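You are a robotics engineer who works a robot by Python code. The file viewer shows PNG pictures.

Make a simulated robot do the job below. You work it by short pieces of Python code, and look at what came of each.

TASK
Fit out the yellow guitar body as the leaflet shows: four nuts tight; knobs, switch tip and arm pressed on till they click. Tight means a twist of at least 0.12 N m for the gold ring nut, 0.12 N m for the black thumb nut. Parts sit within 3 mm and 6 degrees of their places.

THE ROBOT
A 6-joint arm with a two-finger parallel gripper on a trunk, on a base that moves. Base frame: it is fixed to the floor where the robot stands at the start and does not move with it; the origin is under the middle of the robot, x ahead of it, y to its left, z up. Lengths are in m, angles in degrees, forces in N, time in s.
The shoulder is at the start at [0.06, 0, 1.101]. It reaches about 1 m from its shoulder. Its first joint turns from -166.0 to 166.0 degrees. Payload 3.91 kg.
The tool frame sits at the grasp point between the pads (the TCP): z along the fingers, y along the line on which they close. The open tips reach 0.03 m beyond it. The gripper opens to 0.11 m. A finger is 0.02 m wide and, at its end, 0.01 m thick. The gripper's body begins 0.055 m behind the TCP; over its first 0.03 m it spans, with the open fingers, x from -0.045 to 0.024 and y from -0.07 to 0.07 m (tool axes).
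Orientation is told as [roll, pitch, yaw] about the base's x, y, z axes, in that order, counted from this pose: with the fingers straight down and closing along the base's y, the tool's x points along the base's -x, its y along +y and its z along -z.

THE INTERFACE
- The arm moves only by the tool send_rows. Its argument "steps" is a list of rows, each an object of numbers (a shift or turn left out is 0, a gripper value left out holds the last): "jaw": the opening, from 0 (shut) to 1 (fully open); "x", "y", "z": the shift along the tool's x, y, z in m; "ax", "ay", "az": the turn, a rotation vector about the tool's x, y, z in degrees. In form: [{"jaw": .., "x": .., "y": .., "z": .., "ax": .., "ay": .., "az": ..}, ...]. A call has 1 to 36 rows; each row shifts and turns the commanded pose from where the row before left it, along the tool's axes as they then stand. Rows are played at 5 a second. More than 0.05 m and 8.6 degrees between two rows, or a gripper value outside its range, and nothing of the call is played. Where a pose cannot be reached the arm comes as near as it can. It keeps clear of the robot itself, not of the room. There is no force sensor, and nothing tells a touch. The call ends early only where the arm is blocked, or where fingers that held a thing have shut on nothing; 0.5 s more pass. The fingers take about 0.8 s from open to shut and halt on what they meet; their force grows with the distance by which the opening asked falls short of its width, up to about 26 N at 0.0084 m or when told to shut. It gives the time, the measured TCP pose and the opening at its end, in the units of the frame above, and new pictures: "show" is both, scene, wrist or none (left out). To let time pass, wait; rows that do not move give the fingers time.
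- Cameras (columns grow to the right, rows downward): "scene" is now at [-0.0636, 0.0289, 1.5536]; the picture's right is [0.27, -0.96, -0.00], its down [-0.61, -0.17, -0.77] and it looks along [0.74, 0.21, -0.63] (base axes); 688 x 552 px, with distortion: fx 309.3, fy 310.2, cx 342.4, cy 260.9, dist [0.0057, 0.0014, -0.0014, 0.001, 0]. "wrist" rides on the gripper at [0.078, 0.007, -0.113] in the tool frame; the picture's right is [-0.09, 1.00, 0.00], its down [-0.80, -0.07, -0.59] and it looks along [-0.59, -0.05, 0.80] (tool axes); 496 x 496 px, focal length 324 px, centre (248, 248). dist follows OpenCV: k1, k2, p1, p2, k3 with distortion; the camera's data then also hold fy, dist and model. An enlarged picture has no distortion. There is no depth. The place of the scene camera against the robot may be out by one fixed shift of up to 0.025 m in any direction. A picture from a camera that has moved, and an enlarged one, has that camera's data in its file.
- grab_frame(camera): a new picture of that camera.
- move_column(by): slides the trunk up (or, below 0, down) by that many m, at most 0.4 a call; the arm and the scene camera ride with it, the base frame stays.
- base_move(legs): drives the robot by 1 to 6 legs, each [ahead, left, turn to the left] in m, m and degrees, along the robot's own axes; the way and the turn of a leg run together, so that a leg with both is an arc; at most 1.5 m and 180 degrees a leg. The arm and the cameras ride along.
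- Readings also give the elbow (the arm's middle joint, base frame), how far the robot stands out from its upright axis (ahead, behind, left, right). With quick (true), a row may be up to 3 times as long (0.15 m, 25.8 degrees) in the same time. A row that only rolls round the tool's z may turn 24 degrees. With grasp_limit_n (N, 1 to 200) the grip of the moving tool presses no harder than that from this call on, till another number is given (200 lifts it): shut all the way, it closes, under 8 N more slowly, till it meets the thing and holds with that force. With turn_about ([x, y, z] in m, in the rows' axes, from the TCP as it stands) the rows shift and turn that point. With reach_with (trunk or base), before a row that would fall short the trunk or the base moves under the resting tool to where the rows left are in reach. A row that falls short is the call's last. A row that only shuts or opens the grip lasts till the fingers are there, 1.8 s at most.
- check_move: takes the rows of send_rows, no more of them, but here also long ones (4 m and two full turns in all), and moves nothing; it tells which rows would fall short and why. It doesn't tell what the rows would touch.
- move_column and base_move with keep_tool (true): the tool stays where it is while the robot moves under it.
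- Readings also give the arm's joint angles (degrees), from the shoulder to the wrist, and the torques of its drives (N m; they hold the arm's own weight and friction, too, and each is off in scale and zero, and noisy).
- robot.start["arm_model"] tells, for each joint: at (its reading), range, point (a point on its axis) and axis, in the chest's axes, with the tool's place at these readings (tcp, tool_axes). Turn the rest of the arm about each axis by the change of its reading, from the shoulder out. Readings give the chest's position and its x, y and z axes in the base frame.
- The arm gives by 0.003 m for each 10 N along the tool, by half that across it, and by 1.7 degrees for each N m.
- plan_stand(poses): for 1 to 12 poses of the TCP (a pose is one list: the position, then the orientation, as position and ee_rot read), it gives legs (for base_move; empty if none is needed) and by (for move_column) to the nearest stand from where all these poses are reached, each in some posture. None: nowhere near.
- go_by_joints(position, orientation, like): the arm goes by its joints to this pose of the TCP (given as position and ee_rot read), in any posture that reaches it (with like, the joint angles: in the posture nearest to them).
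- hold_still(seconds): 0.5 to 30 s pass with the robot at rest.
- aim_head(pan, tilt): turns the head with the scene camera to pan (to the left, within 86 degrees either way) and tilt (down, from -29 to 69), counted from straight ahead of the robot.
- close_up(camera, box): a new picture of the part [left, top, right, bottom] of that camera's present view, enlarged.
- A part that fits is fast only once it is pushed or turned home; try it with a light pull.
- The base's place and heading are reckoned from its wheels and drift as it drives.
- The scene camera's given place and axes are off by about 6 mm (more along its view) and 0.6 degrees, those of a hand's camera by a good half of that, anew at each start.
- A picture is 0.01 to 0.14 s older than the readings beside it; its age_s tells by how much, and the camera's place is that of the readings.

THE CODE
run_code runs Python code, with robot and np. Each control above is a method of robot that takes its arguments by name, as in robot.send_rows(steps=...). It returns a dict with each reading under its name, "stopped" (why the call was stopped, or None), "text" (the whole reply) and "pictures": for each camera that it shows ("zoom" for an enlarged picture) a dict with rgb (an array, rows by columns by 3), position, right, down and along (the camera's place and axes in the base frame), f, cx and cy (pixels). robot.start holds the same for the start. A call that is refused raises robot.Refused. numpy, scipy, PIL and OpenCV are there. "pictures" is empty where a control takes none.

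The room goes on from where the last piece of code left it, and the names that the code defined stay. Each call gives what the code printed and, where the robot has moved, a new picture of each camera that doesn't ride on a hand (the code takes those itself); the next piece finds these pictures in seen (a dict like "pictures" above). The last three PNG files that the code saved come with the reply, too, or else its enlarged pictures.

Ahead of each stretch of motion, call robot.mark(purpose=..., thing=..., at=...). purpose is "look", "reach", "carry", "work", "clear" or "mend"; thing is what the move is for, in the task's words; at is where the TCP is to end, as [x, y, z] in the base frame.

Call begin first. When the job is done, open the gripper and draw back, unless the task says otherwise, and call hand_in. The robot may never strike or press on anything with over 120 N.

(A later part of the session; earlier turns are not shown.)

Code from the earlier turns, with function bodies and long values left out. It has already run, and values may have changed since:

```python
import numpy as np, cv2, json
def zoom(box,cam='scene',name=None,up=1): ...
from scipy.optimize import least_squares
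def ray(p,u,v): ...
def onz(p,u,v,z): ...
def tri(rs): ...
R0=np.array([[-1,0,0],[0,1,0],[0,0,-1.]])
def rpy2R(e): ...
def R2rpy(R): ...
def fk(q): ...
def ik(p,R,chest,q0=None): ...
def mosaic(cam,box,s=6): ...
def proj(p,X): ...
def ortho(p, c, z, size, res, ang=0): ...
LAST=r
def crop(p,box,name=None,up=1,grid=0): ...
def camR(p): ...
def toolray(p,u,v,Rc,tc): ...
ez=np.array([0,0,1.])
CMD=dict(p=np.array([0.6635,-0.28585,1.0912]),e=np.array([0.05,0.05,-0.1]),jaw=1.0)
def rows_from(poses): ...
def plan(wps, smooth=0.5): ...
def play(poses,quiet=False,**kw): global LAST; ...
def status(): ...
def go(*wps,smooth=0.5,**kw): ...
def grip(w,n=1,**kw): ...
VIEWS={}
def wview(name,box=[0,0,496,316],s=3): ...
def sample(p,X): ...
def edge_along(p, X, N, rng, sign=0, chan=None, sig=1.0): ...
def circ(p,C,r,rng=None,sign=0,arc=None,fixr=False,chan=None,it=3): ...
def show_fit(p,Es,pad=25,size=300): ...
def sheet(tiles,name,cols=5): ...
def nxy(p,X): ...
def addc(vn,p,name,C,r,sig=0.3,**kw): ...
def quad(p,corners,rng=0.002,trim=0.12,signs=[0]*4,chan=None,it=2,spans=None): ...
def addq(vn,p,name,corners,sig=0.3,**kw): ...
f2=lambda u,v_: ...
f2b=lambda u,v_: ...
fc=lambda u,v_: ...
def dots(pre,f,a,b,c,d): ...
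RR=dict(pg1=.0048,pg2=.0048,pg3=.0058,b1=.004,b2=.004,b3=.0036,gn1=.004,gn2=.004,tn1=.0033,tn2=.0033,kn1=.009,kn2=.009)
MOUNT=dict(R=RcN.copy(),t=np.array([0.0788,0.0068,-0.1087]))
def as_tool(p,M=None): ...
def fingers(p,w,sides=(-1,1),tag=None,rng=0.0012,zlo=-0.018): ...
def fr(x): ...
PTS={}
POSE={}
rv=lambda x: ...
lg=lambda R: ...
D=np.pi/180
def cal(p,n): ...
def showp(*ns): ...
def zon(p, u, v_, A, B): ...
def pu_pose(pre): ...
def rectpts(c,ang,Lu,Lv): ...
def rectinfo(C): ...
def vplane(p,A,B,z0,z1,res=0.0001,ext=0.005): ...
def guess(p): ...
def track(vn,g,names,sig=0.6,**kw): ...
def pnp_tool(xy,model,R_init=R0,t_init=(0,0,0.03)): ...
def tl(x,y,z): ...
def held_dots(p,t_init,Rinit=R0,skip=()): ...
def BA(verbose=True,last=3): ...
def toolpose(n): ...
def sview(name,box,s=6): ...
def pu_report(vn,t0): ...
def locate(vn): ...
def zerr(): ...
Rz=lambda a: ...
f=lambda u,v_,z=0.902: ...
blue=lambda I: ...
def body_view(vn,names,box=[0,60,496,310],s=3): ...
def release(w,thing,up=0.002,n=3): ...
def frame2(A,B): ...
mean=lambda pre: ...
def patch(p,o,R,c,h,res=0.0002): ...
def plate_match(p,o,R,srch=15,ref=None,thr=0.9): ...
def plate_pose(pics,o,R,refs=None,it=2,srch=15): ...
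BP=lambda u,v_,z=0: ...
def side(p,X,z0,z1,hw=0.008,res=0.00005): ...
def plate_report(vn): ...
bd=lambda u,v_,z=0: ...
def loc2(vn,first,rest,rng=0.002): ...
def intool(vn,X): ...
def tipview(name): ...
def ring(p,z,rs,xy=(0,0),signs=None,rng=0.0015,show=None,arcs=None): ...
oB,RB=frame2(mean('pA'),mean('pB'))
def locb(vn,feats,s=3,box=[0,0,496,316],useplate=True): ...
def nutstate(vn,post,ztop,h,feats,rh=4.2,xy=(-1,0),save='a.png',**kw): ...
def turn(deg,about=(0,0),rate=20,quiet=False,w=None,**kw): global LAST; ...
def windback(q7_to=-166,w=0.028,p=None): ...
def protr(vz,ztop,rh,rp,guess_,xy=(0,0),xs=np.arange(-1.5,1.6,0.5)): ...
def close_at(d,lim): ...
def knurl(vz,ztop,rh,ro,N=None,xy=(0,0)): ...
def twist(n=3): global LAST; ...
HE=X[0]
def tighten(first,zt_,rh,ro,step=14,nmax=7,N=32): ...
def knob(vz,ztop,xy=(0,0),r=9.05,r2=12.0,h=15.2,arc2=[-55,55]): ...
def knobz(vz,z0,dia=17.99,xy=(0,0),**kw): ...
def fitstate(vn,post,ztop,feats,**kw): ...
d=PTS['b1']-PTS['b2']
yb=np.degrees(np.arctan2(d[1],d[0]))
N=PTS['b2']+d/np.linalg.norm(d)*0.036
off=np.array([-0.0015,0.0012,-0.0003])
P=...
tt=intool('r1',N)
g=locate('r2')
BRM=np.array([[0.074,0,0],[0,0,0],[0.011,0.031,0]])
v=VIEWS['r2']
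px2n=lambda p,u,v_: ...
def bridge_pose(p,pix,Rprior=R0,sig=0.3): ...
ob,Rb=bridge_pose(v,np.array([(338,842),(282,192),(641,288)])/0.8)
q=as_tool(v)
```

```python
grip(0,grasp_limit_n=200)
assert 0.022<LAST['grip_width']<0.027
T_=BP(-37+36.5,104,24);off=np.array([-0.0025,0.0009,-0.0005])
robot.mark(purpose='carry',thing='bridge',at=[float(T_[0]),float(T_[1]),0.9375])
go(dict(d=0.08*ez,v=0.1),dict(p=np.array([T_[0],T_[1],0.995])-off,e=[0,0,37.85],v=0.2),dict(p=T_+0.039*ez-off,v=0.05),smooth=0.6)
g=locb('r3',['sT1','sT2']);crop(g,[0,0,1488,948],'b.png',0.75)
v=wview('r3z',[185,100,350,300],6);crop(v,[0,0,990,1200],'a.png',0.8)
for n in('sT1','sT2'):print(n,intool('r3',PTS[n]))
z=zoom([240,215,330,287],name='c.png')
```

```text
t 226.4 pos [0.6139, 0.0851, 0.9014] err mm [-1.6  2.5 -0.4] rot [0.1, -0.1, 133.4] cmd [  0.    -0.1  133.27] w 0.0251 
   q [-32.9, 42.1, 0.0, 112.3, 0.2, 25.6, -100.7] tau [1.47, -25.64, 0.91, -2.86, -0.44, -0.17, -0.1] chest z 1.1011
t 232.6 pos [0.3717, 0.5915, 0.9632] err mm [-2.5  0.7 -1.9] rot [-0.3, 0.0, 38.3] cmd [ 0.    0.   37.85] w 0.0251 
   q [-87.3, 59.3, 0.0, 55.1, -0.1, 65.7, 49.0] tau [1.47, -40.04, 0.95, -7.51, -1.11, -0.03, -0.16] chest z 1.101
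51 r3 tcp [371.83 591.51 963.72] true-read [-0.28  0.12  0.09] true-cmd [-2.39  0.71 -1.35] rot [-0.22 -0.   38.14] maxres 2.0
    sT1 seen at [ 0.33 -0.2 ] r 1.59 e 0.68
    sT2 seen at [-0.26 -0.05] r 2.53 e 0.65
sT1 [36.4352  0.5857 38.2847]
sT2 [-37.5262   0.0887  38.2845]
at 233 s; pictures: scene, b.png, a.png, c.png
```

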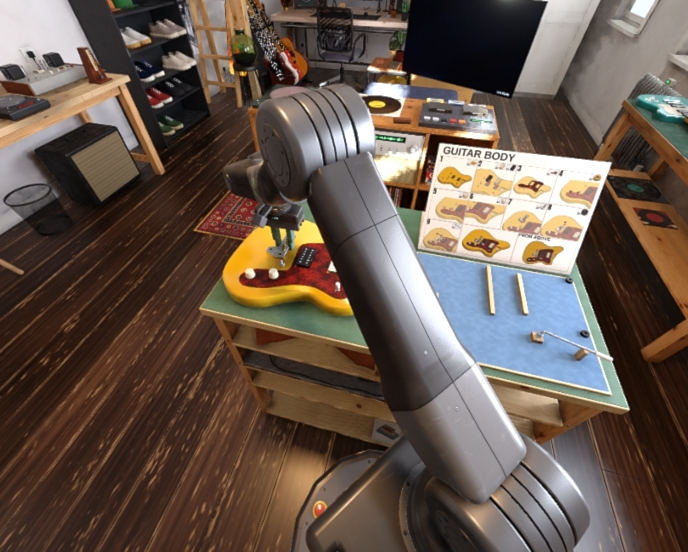

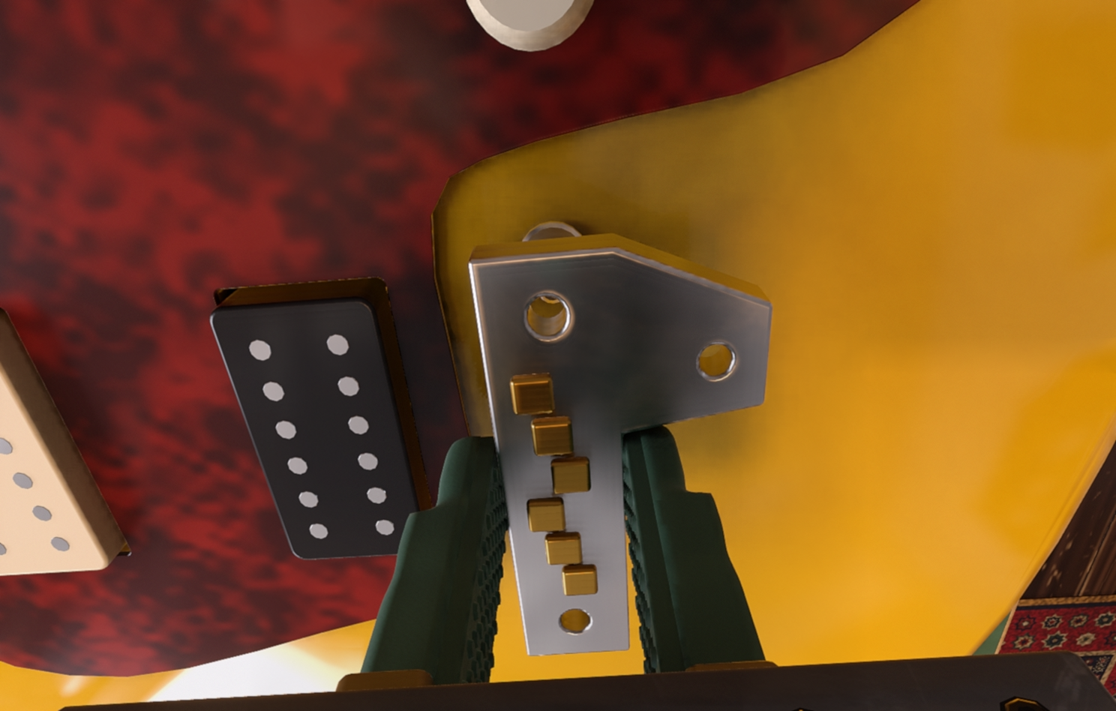

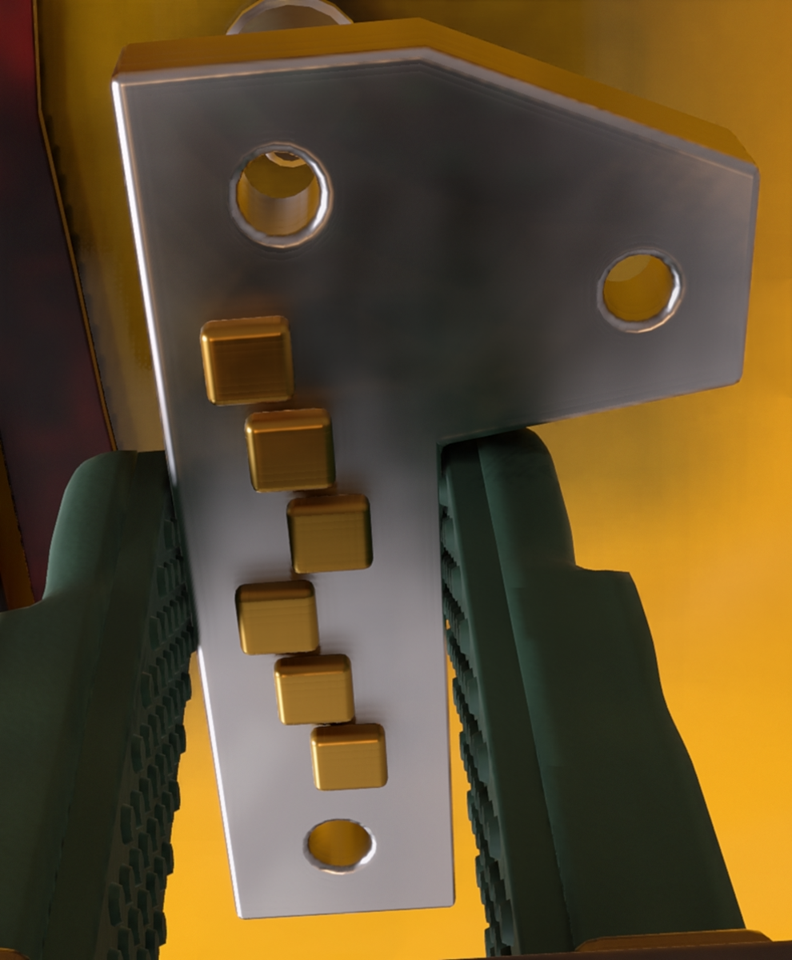

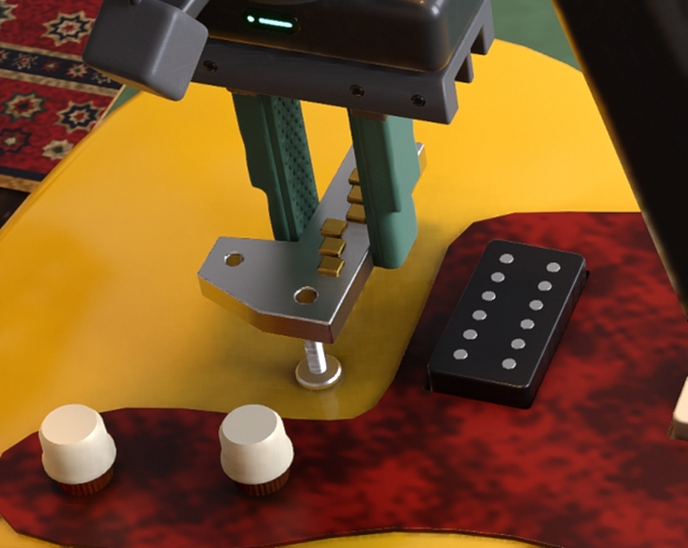

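```python
ob,Rb=bridge_pose(v,np.array([(340,845),(280,195.5),(641,290.5)])/0.8)
def br_rep(vn):
    ds=[intool(vn,PTS[n])-(ob+Rb@(m-[0,0,0.01]))*1000 for n,m in(('sT1',BRM[1]),('sT2',BRM[0]))];print('stud - hole foot',np.round(ds,2));return np.mean(ds,0),ds
d,ds=br_rep('r3')
go(dict(d=tl(d[0]*.7,d[1]*.7,d[2]-1.2),yaw=CMD['e'][2]-0.3,v=0.008),smooth=0.2)
g=locb('r4',[]);d,ds=br_rep('r4')
if np.abs(np.array(ds)[:,:2]).max()<1.0:
    go(dict(d=tl(d[0]*.6,d[1]*.6,0.3),v=0.004),dict(d=tl(0,0,d[2]+3.2),v=0.01),smooth=0.2)
    g=locb('r5',[]);d,ds=br_rep('r5')
crop(g,[500,250,1150,920],'a.png')
```

```text
bridge rot [0.0232 0.1417 0.1071] b2 at [36.4188  0.0299 22.2519] res [ 0.1  0.2  0.2 -0.2 -0.3  0.   0.1  0.5]
stud - hole foot [[-0.01  0.55  6.03]
 [ 0.03 -0.08  5.85]]
t 233.9 pos [0.3714, 0.5923, 0.9583] err mm [-2.7  1.4 -2. ] rot [-0.4, 0.0, 37.8] cmd [ 0.    0.   37.55] w 0.0251 
   q [-87.2, 59.7, 0.0, 55.0, -0.2, 65.4, 49.5] tau [0.31, -41.22, 1.68, -7.11, -1.09, -0.16, -0.02] chest z 1.101
49 r4 tcp [372.49 592.18 959.41] true-read [0.22 0.47 0.17] true-cmd [-1.63  1.25 -0.92] rot [-0.32  0.04 37.65] maxres 1.6
stud - hole foot [[0.89 0.16 1.75]
 [0.93 0.16 1.51]]
t 235.0 pos [0.3708, 0.592, 0.9539] err mm [-2.8  1.3 -1.3] rot [-0.4, 0.0, 37.8] cmd [ 0.    0.   37.55] w 0.0251 
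   q [-87.3, 59.9, 0.0, 55.3, -0.2, 64.9, 49.6] tau [0.41, -40.81, 1.32, -7.73, -1.15, -0.19, -0.06] chest z 1.101
48 r5 tcp [371.47 591.59 954.96] true-read [0.41 0.24 0.13] true-cmd [-2.15  0.92 -0.23] rot [-0.32  0.01 37.65] maxres 1.6
stud - hole foot [[-0.25 -0.03 -2.72]
 [-0.21 -0.02 -2.91]]
at 235 s; pictures: scene, a.png
```

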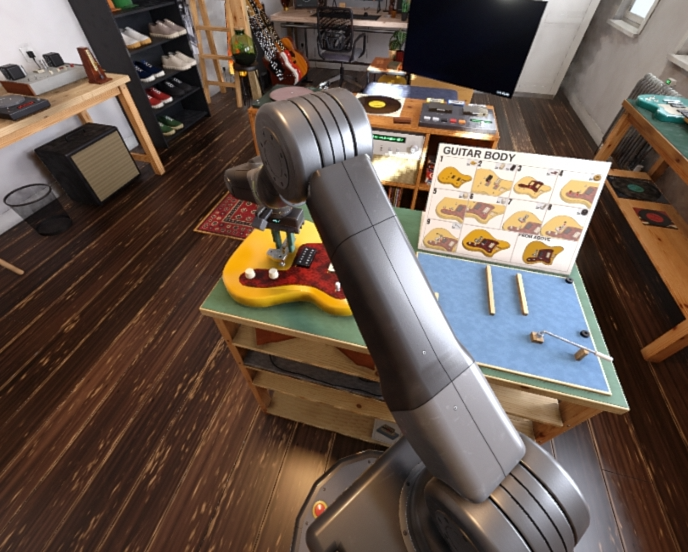

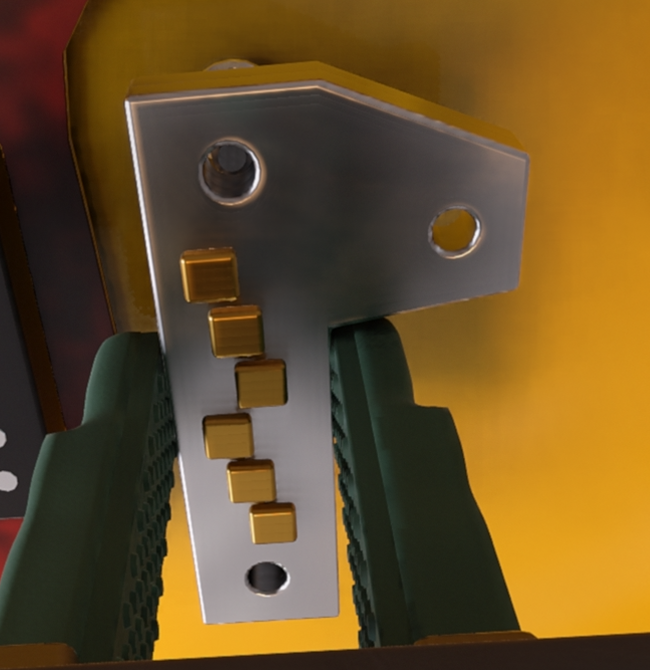

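```python
go(dict(d=tl(-0.1,0,19.2),v=0.022),smooth=0.3)
g=locb('r6',['sT1','sT2']);d,ds=br_rep('r6')
v=wview('r6z',[185,100,350,310],6);crop(v,[0,0,990,1260],'a.png',0.8)
z=zoom([240,215,330,287],name='c.png')
```

```text
t 236.3 pos [0.3706, 0.5924, 0.9366] err mm [-3.1  1.7  0.6] rot [-0.3, 0.0, 37.8] cmd [ 0.    0.   37.55] w 0.0251 
   q [-87.3, 61.4, 0.0, 55.4, -0.1, 63.2, 49.5] tau [0.79, -35.92, 1.85, -6.21, -0.51, -0.01, -0.09] chest z 1.1011
38 r6 tcp [371.66 592.3  937.69] true-read [0.15 0.34 0.45] true-cmd [-2.04  1.57  1.7 ] rot [-0.27 -0.01 37.67] maxres 2.5
    sT1 seen at [0.01 0.07] r 1.99 e 0.11
    sT2 seen at [ 0.09 -0.02] r 2.03 e 0.12
stud - hole foot [[  0.34  -0.57 -20.  ]
 [  0.38  -0.59 -20.17]]
at 236 s; pictures: scene, a.png, c.png
```

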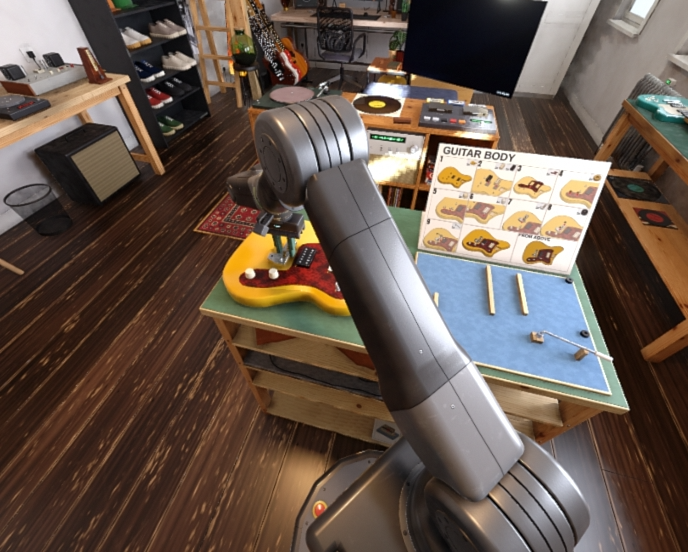

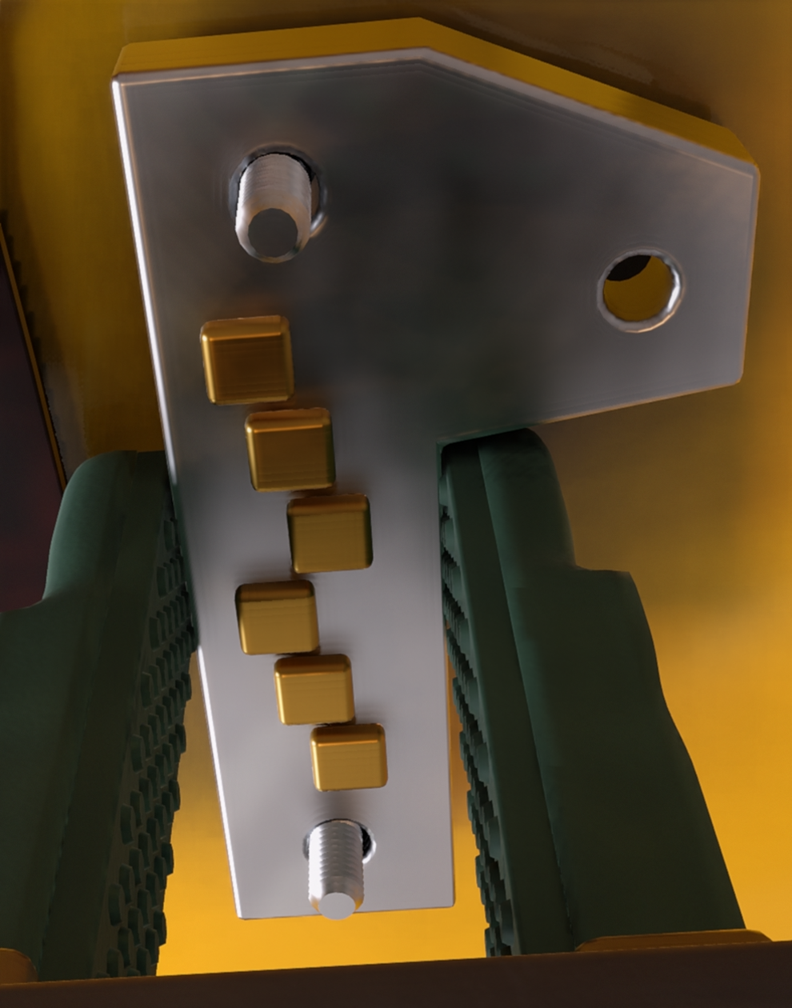

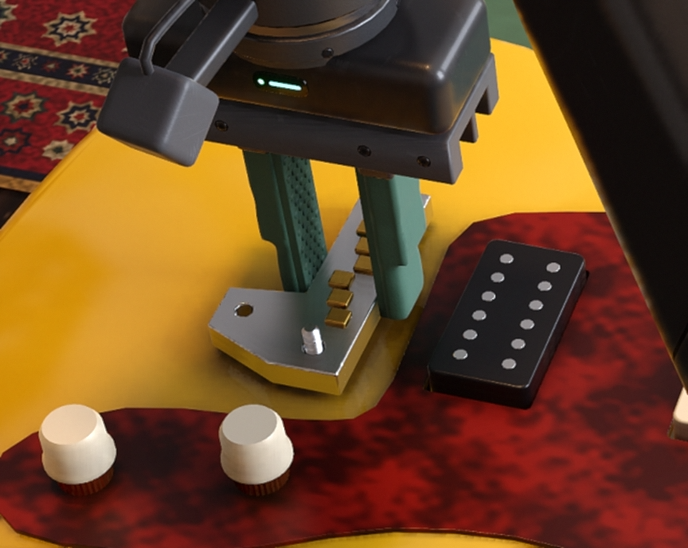

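```python
g5=cal(VIEWS['b5'],'b5');T=[]
for n in('sT1','sT2'):
    C0_=PTS[n]*[1,1,0]+(oB[2]+0.0035)*ez;C2,r2,e,E=circ(g5,C0_,0.007,rng=0.0004);o=g5['position'];d=C2-o;s_=((C0_-o)[:2]@d[:2])/(d[:2]@d[:2]);print(n,'flange top',(o[2]+s_*d[2]-oB[2])*1000,r2,e);T+=show_fit(g5,[E])
gk=cal(VIEWS['k1'],'k1');gl=cal(VIEWS['l1'],'l1');gr=cal(VIEWS['r1'],'r1')
for a_,b_,c_ in[((147,555),(975,502),(542,341)),((173,542),(1012,488),(558,378)),((199,528),(1048,473),(573,412))]:
    X=tri([ray(gk,a_[0]/.75,a_[1]/.75),ray(gl,b_[0]/.75,b_[1]/.75),ray(gr,c_[0]/.75,c_[1]/.75)]);print('saddle',(X[0]-PTS['b2'])*1000,X[1])
A_=onz(gk,160/.75,492/.75,PTS['b1'][2]);B_=onz(gk,373/.75,458/.75,PTS['b1'][2]);print('thickness',(PTS['b1'][2]-zon(gk,280/.75,455.5/.75,A_,B_)[2])*1000)
sheet(T,'a.png')
```

```text
sT1 flange top 2.8710860247526115 0.007195502390825788 0.20227002066186295
sT2 flange top 2.8883951277204334 0.007159059411836733 0.2663527811253661
saddle [-6.9327 12.9193  2.7523] [0.00014172012851446878, 0.00012240602626625413, 0.0002414744425050003]
saddle [-15.5414  17.6997   2.7706] [8.767964533040703e-05, 0.00016405449671421976, 0.00014640597474157611]
saddle [-24.0084  22.2661   2.4996] [0.00015012627656915093, 0.0002846496309443011, 0.0001850301908905718]
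thickness 10.460868736946738
at 236 s; pictures: a.png
```

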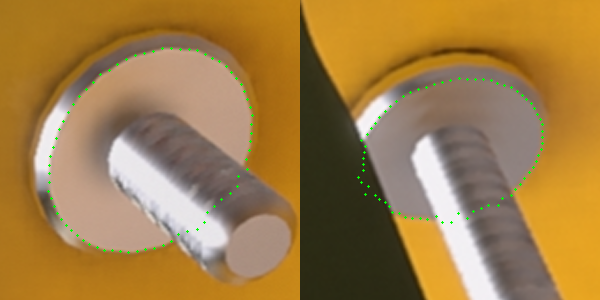

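```python
release(0.037,'bridge',up=0.0015,n=3)
N=PTS['tn1'];off=np.array([-0.0012,0.002,-0.0003])
robot.mark(purpose='reach',thing='black thumb nut',at=[float(N[0]),float(N[1]),0.902])
P=plan([dict(d=0.055*ez,v=0.1),dict(p=np.array([N[0],N[1],0.985])-off,e=[0,-0.15,100],w=0.032),dict(p=np.array([N[0],N[1],0.95])-off,v=0.1)],0.5)
print(robot.check_move(steps=rows_from(P))['text']);play(P)
v=wview('u1',s=3); crop(v,[0,0,1488,948],'a.png',0.75);g=guess(v)
z=zoom([235,225,350,317],name='c.png',up=1.3)
RR.update(tn1=.0032,tn2=.0032)
g=loc2('u1',['tn1','tn2'],[]);tt=intool('u1',PTS['tn1']);print(tt,intool('u1',HE))
```

```text
opened to 0.0367
every row is in reach
t 243.0 pos [0.8042, -0.0347, 0.9503] err mm [-0.1  2.5  0. ] rot [-0.1, 0.0, 100.0] cmd [  0.    -0.15 100.  ] w 0.0331 
   q [-9.7, 47.4, 0.0, 83.3, 0.0, 49.2, -90.4] tau [0.47, -31.76, 1.5, -5.78, -0.88, -0.18, 0.03] chest z 1.1004
shift mm [ 0.54 -0.34  0.  ] spread [0.07 0.12 0.  ]
u1 tcp [803.65 -34.59 950.57] true-read [-0.48 -0.36  0.56] true-cmd [-0.69  2.59  0.27] rot [ -0.07  -0.01 100.03] maxres 1.1
[ 0.5133  0.6977 73.0227] [48.2037 67.553  42.3522]
at 243 s; pictures: scene, a.png, c.png
```

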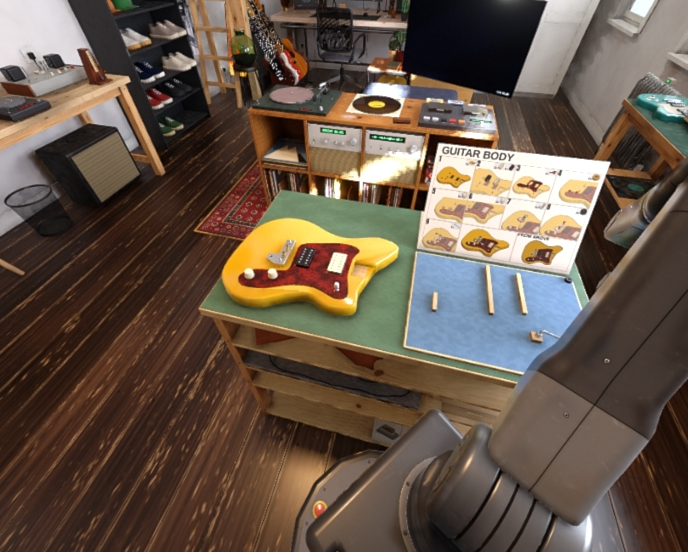

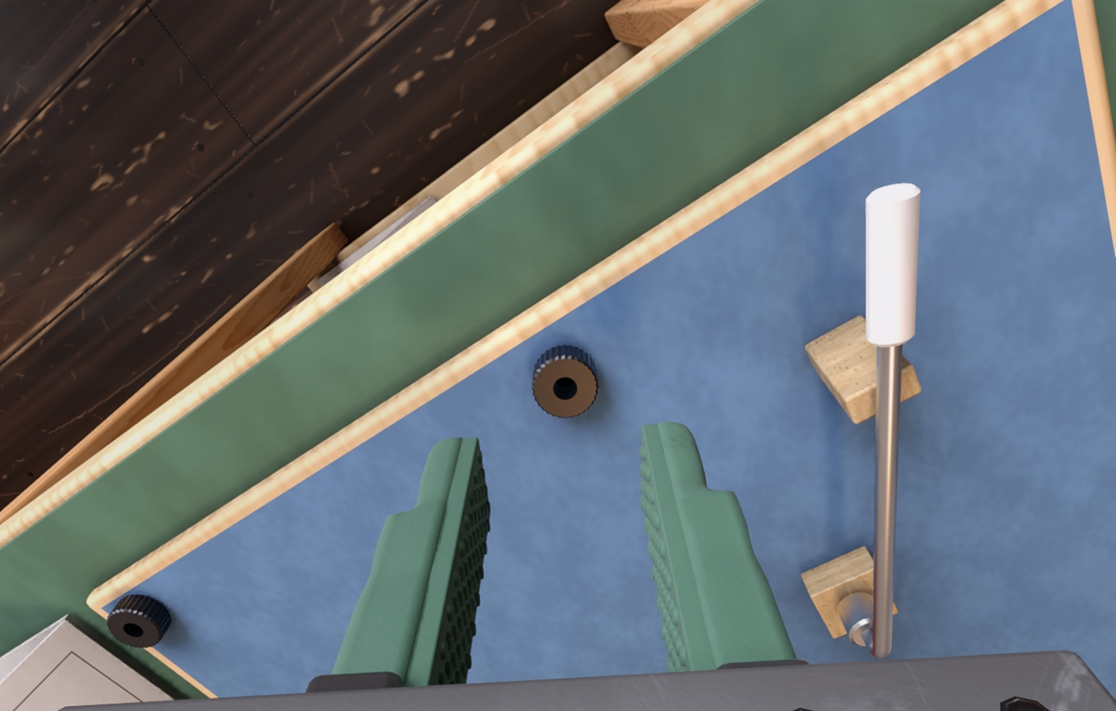

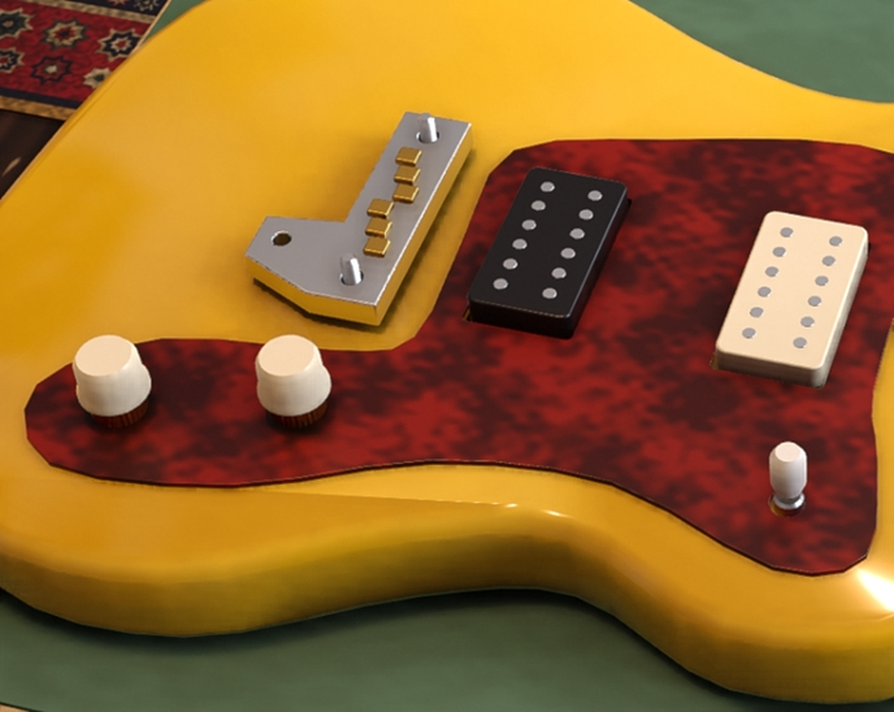

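```python
va=wview('u1a',[340,70,423,300],6);POSE['u1a']=POSE['u1']
go(dict(d=tl(tt[0],tt[1],tt[2]-24.3),w=0.029,v=0.06),smooth=0.4)
v=wview('u2',s=3);g=guess(v);crop(v,[0,0,1488,948],'b.png',0.6)
g=loc2('u2',['tn1'],[]);tt=intool('u2',PTS['tn1']);print(tt)
c=ring(tipview('u2z'),tt[2],[3.2],tt[:2],[1])
if abs(c[0])<1.3 and abs(c[1])<2 and 22.8<tt[2]<25.8:
    grip(0,grasp_limit_n=20);c=ring(tipview('u3z'),tt[2],[3.2],(c[0],0),[1])
    sheet([VIEWS[n]['rgb'] for n in('u2z','u3z')],'a.png')
```

```text
t 244.7 pos [0.8027, -0.0358, 0.9007] err mm [-1.   2.  -0.9] rot [0.0, 0.0, 100.0] cmd [  0.    -0.15 100.  ] w 0.0305 
   q [-9.6, 52.5, 0.0, 83.9, 0.0, 43.6, -90.5] tau [1.04, -33.11, 1.38, -4.69, -0.8, -0.14, -0.12] chest z 1.1004
shift mm [-0.6  -0.79  0.  ] spread [0. 0. 0.]
u2 tcp [803.38 -35.6  901.69] true-read [0.54 0.28 0.13] true-cmd [-0.36  2.2   0.11] rot [ 0.06 -0.02 99.99] maxres 1.1
[-0.4512  0.1346 24.1467]
  circle [-0.49  0.18 24.15] dia 6.565 e 0.3
t 245.9 pos [0.8026, -0.0355, 0.9006] err mm [-1.1  2.3 -1. ] rot [0.3, 0.0, 100.1] cmd [  0.    -0.15 100.  ] w 0.016 
   q [-9.7, 52.6, 0.0, 83.8, -0.1, 43.8, -90.4] tau [0.33, -32.77, 1.49, -5.4, -0.69, -0.15, -0.03] chest z 1.1004
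  circle [-0.48 -0.07 24.15] dia 6.58 e 0.32
at 246 s; pictures: scene, b.png, a.png
```

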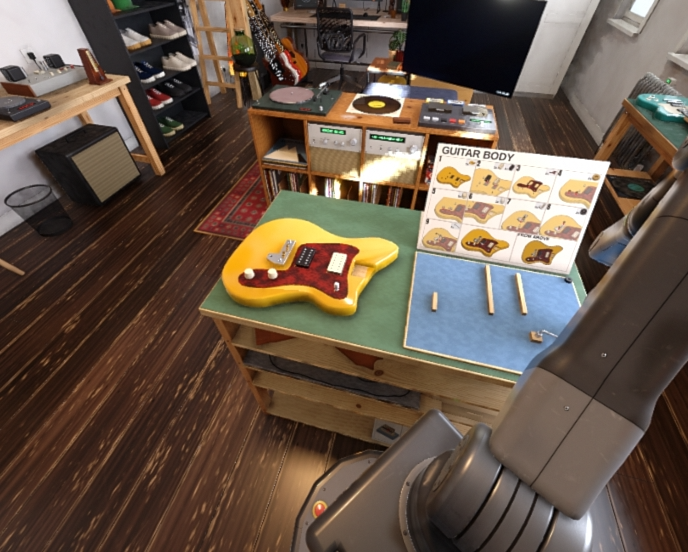

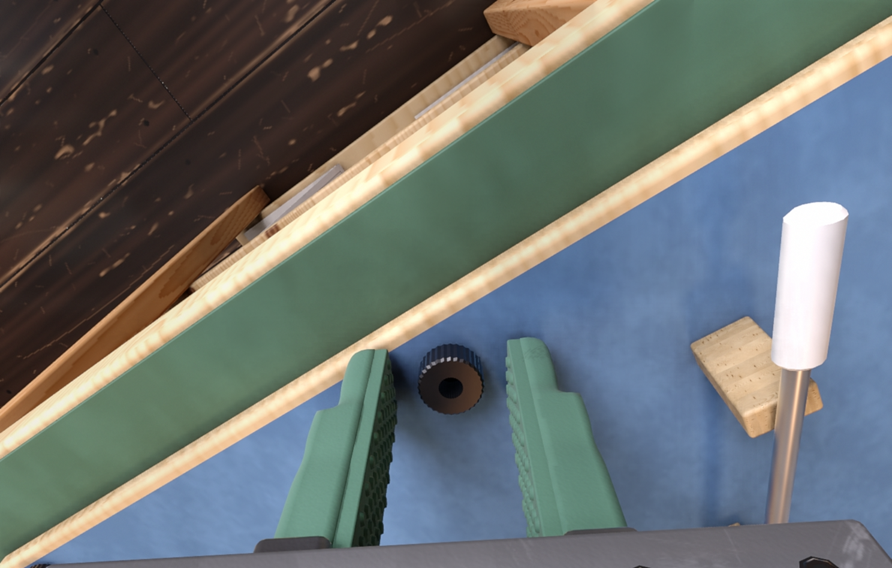

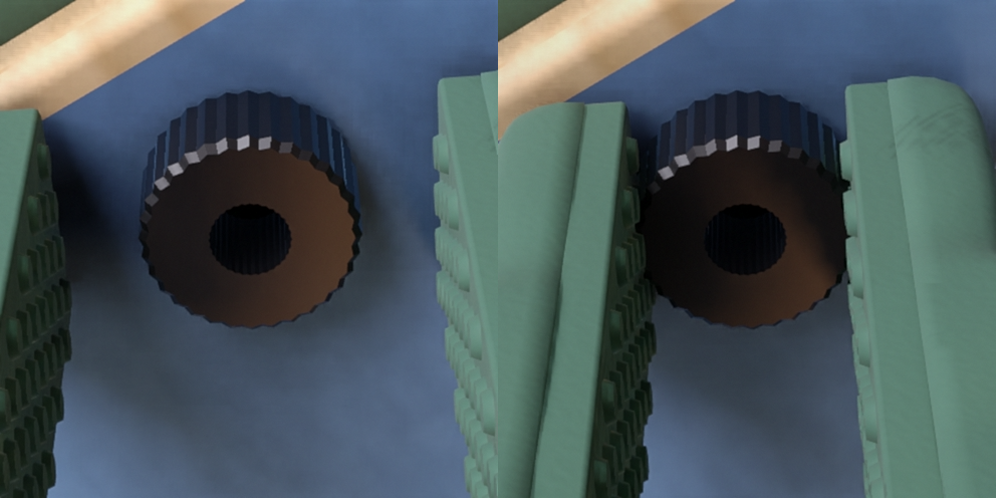

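```python
T_=PTS['sT1'];off=np.array([-0.0018,0.0015,0.0])
robot.mark(purpose='carry',thing='black thumb nut',at=[float(T_[0]),float(T_[1]),0.952])
P=plan([dict(d=0.08*ez,v=0.12),dict(p=np.array([T_[0],T_[1],0.995])-off,e=[0,0.0,255],om=42),dict(p=T_+0.038*ez-off,v=0.05)],0.5)
print(len(P),robot.check_move(steps=rows_from(P))['text'])
play(P)
g=locb('u4',['sT2']);crop(g,[0,0,1488,948],'a.png',0.75);pt_=intool('u4',PTS['sT1']);print(pt_)
c=ring(tipview('u4z'),24.15,[3.25],c[:2],rng=0.0006)
```

```text
28 every row is in reach
t 252.5 pos [0.342, 0.5712, 0.9628] err mm [-2.7  3.3 -0.6] rot [0.1, -0.2, -105.0] cmd [  0.   0. 255.] w 0.0157 
   q [-89.9, 56.6, 0.0, 61.0, 0.0, 62.5, -165.2] tau [1.11, -38.31, 1.24, -6.5, -0.92, -0.25, -0.06] chest z 1.1008
28 u4 tcp [342.17 571.26 962.29] true-read [ 0.12  0.24 -1.29] true-cmd [-2.54  3.4  -1.15] rot [   0.16   -0.2  -105.08] maxres 2.6
    sT2 seen at [-0.06  0.04] r 2.02 e 0.07
[-1.5154  1.1047 36.8612]
  circle [-0.46 -0.06 24.15] dia 6.626 e 0.53
at 253 s; pictures: scene, a.png
```

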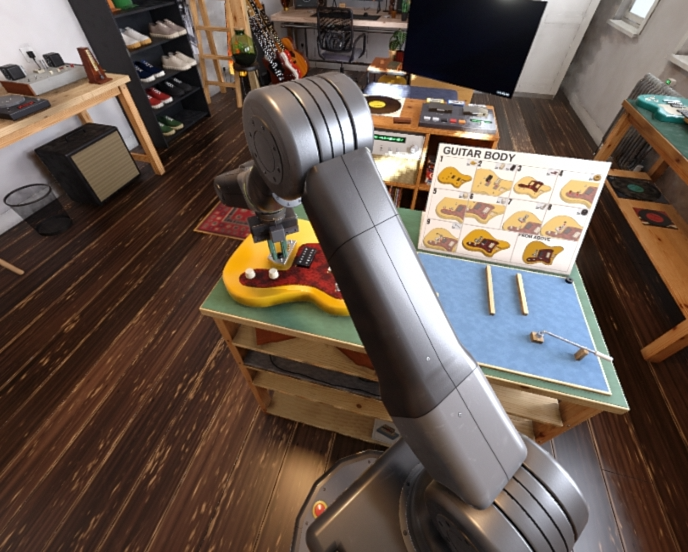

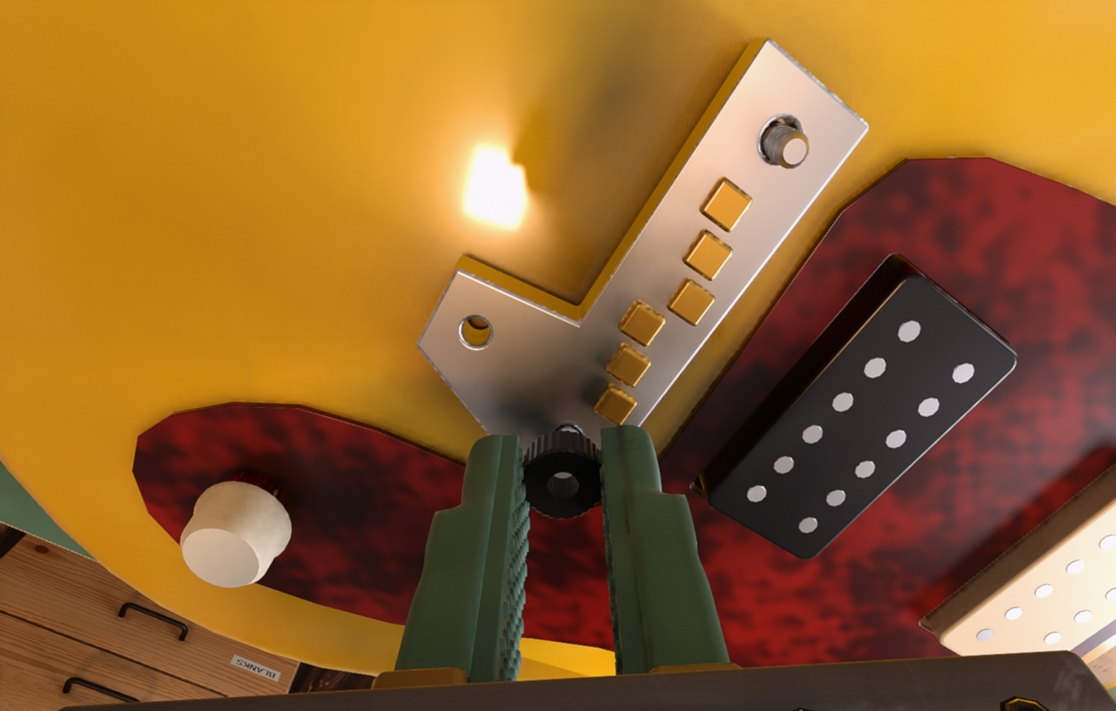

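```python
def nut_on(tag,post,other,c,h=9.0,pt_=None):
    foot=c+[0,0,h]
    d=pt_-foot
    if np.abs(d[:2]).max()>0.35 or d[2]>3:
        go(dict(d=tl(d[0]*.8,d[1]*.8,max(d[2]-1.3,0)),v=0.008),smooth=0.2)
        g=locb(tag+'a',[other]);pt_=intool(tag+'a',PTS[post]);d=pt_-foot;print('offset',d)
    if np.linalg.norm(d[:2])>1.0: return g,d
    go(dict(d=tl(d[0]*.6,d[1]*.6,0.3),v=0.004),dict(d=tl(0,0,d[2]+2.7),v=0.01),smooth=0.2)
    g=locb(tag+'b',[other]);pt_=intool(tag+'b',PTS[post]);d=pt_-foot;print('offset',d)
    if d[2]>-1.8: return g,d
    go(dict(d=tl(d[0]*.5,d[1]*.5,d[2]+8.3),v=0.012),smooth=0.2)
    g=locb(tag+'c',[other]);pt_=intool(tag+'c',PTS[post]);d=pt_-foot;print('offset',d)
    return g,d
g,d=nut_on('u5','sT1','sT2',c,pt_=pt_)
crop(tipview('u5z'),[0,0,498,498],'a.png',1.2)
```

```text
t 253.3 pos [0.3434, 0.5671, 0.9589] err mm [-2.   0.3 -2.1] rot [0.1, -0.3, -105.0] cmd [  0.   0. 255.] w 0.0157 
   q [-89.7, 56.5, 0.0, 61.6, 0.0, 62.0, -165.3] tau [1.33, -37.93, 1.26, -6.83, -0.95, -0.22, -0.06] chest z 1.1008
28 u5a tcp [343.71 568.72 959.57] true-read [0.26 1.34 0.04] true-cmd [-1.68  1.92 -1.45] rot [   0.11   -0.27 -105.11] maxres 2.7
    sT2 seen at [-0.   -0.03] r 2.02 e 0.07
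offset [ 1.0272 -0.939   0.9832]
at 253 s; pictures: scene, a.png
```

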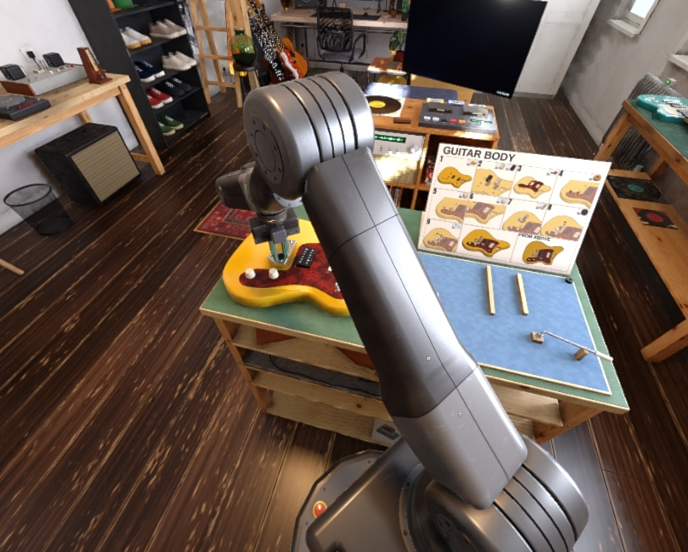

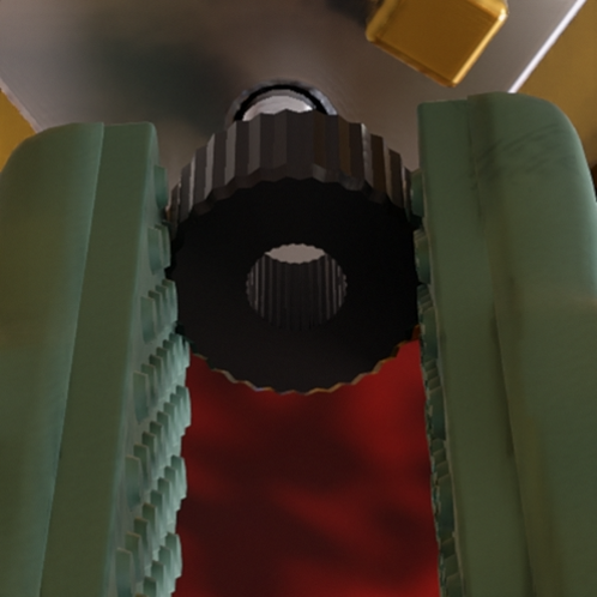

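```python
foot=c+[0,0,9]
go(dict(d=tl(0.5,-0.45,0.2),v=0.003),dict(d=tl(0,0,2.3),v=0.008),smooth=0.2)
g=locb('u6',['sT2']);pt_=intool('u6',PTS['sT1']);d=pt_-foot;print('offset',d)
if d[2]<-1.0:
    go(dict(d=tl(d[0]*.5,d[1]*.5,d[2]+8.3),v=0.012),smooth=0.2)
    g=locb('u7',['sT2']);pt_=intool('u7',PTS['sT1']);d=pt_-foot;print('offset',d)
crop(tipview('u7z'),[0,0,498,498],'a.png',1.2)
```

```text
t 254.3 pos [0.343, 0.567, 0.9578] err mm [-2.1 -0.4 -0.7] rot [0.0, -0.2, -105.0] cmd [  0.   0. 255.] w 0.0157 
   q [-89.7, 56.7, 0.0, 61.6, 0.0, 61.8, -165.4] tau [0.77, -36.99, 1.45, -6.03, -0.97, -0.05, 0.0] chest z 1.1008
28 u6 tcp [343.94 569.19 957.83] true-read [ 0.73  0.85 -0.06] true-cmd [-1.15  1.79 -0.7 ] rot [   0.11   -0.22 -105.09] maxres 1.7
    sT2 seen at [-0.04 -0.01] r 2.02 e 0.06
offset [ 0.4804 -1.0367 -0.7595]
at 254 s; pictures: scene, a.png
```

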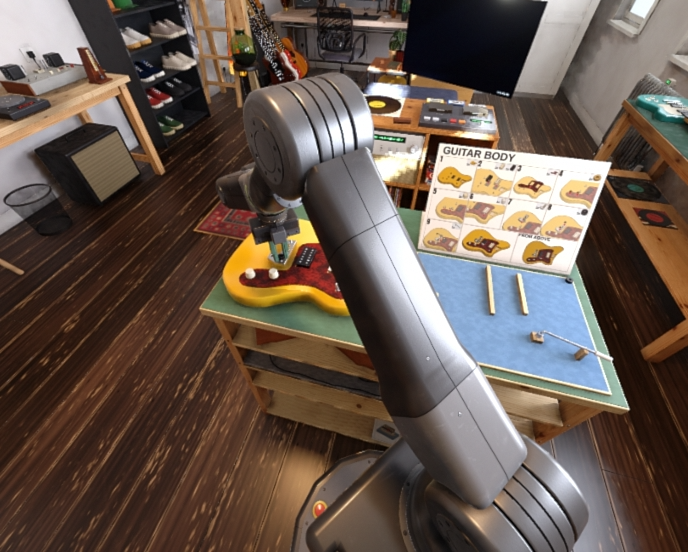

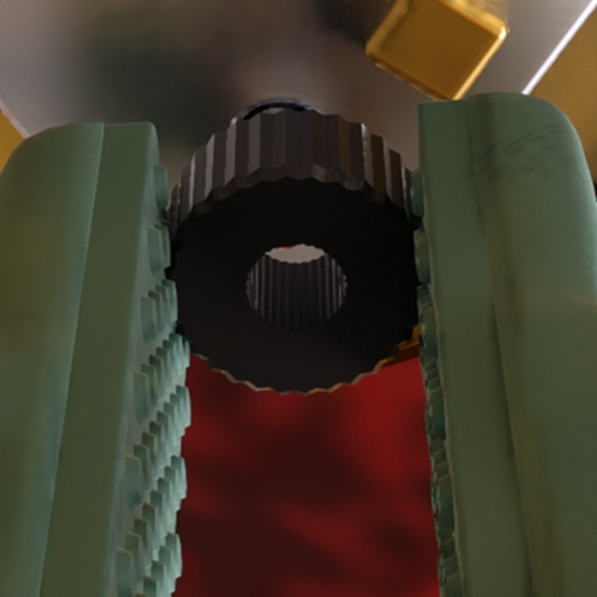

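```python
go(dict(d=tl(0.35,-0.8,0.3),v=0.004),dict(d=tl(0,0,2.5),v=0.008),smooth=0.2)
g=locb('u6',['sT2']);pt_=intool('u6',PTS['sT1']);d=pt_-foot;print('offset',d)
if d[2]<-2.0:
    go(dict(d=tl(d[0]*.5,d[1]*.5,d[2]+8.3),v=0.012),smooth=0.2)
    g=locb('u7',['sT2']);pt_=intool('u7',PTS['sT1']);d=pt_-foot;print('offset',d)
crop(tipview('u7z'),[0,0,498,498],'a.png',1.2)
```

```text
t 255.5 pos [0.3404, 0.5686, 0.9531] err mm [-4.   0.7 -2.6] rot [0.1, -0.3, -105.0] cmd [  0.   0. 255.] w 0.0157 
   q [-89.8, 57.1, 0.0, 61.5, 0.0, 61.5, -165.2] tau [1.0, -37.86, 1.34, -6.65, -1.03, -0.16, -0.03] chest z 1.1008
24 u6 tcp [342.8  569.81 953.56] true-read [1.9  0.73 0.24] true-cmd [-1.61  1.87 -2.16] rot [   0.12   -0.26 -105.09] maxres 3.8
    sT2 seen at [-0.03 -0.02] r 2.02 e 0.07
offset [ 0.1771  0.2299 -5.0179]
t 256.3 pos [0.3411, 0.5688, 0.951] err mm [-3.4  0.8 -1.4] rot [0.1, -0.2, -105.0] cmd [  0.   0. 255.] w 0.016 
   q [-89.8, 57.3, 0.0, 61.6, 0.0, 61.2, -165.2] tau [0.52, -35.88, 1.42, -6.11, -0.89, -0.06, 0.01] chest z 1.1008
24 u7 tcp [342.91 569.72 951.35] true-read [0.99 1.16 0.4 ] true-cmd [-1.63  1.72 -1.09] rot [   0.12   -0.21 -105.09] maxres 2.3
    sT2 seen at [-0.04  0.02] r 2.02 e 0.07
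offset [ 0.2073  0.0999 -7.2328]
at 256 s; pictures: scene, a.png
```

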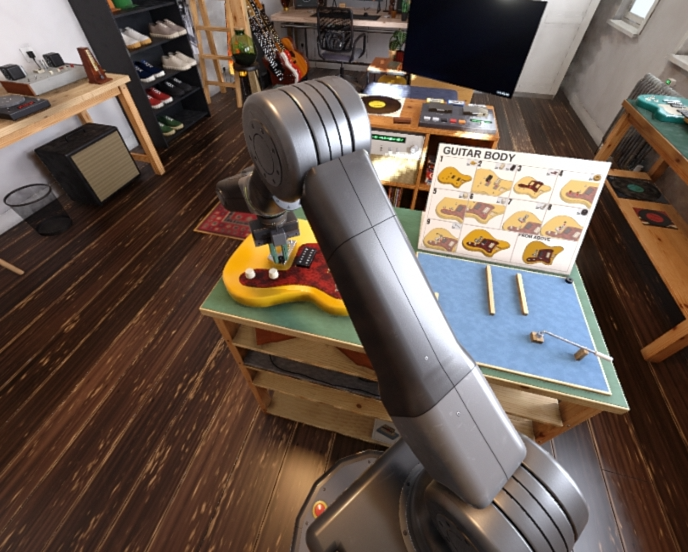

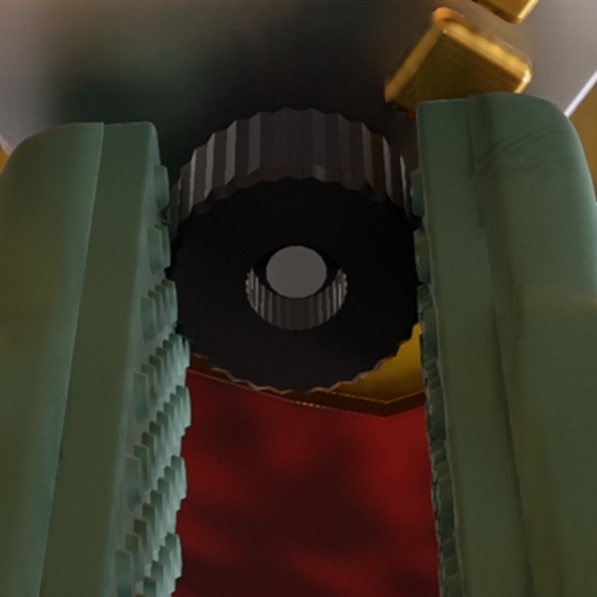

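```python
robot.mark(purpose='work',thing='black thumb nut',at=[float(T_[0]),float(T_[1]),0.950])
go(dict(d=tl(0.1,0,1.5),v=0.012),smooth=0.1)
tipview('u8z');T=protr('u8z',24.15,3.29,2.03,-1.8)
g=locb('u8',['sT2']);pt_=intool('u8',PTS['sT1']);print(pt_)
assert pt_[2]>25.3
turn(331,rate=23.5);tipview('u9z');T+=protr('u9z',24.15,3.29,2.03,-0.9)
g=locb('u9',['sT2']);pt_=intool('u9',PTS['sT1']);print(pt_)
sheet(T,'a.png')
```

```text
t 256.8 pos [0.3411, 0.5689, 0.951] err mm [-3.5  0.8  0.1] rot [0.0, -0.3, -105.0] cmd [  0.   0. 255.] w 0.016 
   q [-89.8, 57.4, 0.0, 61.5, 0.1, 61.3, -165.3] tau [1.05, -33.97, 1.05, -6.17, -0.95, -0.41, -0.01] chest z 1.1009
u8z hole [-0.5  -0.06 24.15] post stands out -2.03 e 0.73 0.12
24 u8 tcp [342.98 569.78 951.36] true-read [1.08 1.13 0.4 ] true-cmd [-1.58  1.69  0.42] rot [   0.08   -0.29 -105.11] maxres 2.3
    sT2 seen at [ 0.01 -0.  ] r 2.02 e 0.08
[-0.303   0.0002 25.9236]
t 260.5 pos [0.3432, 0.5686, 0.9501] err mm [-1.4  0.5 -0.8] rot [-0.1, -0.2, -76.3] cmd [  0.   0. -76.] w 0.016 
   q [-89.8, 57.4, 0.0, 61.6, 0.0, 61.1, 166.1] tau [-1.52, -33.45, 1.27, -5.29, -0.26, -0.23, -0.08] chest z 1.1009
u9z hole [-0.47 -0.08 24.15] post stands out -1.03 e 0.54 0.12
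21 u9 tcp [342.85 569.8  950.39] true-read [-0.05  1.03 -0.58] true-cmd [-1.72  1.7  -0.55] rot [ -0.06  -0.25 -76.48] maxres 2.1
    sT2 seen at [-0.01  0.05] r 1.98 e 0.19
[-0.3317 -0.0196 24.9589]
at 260 s; pictures: scene, a.png
```

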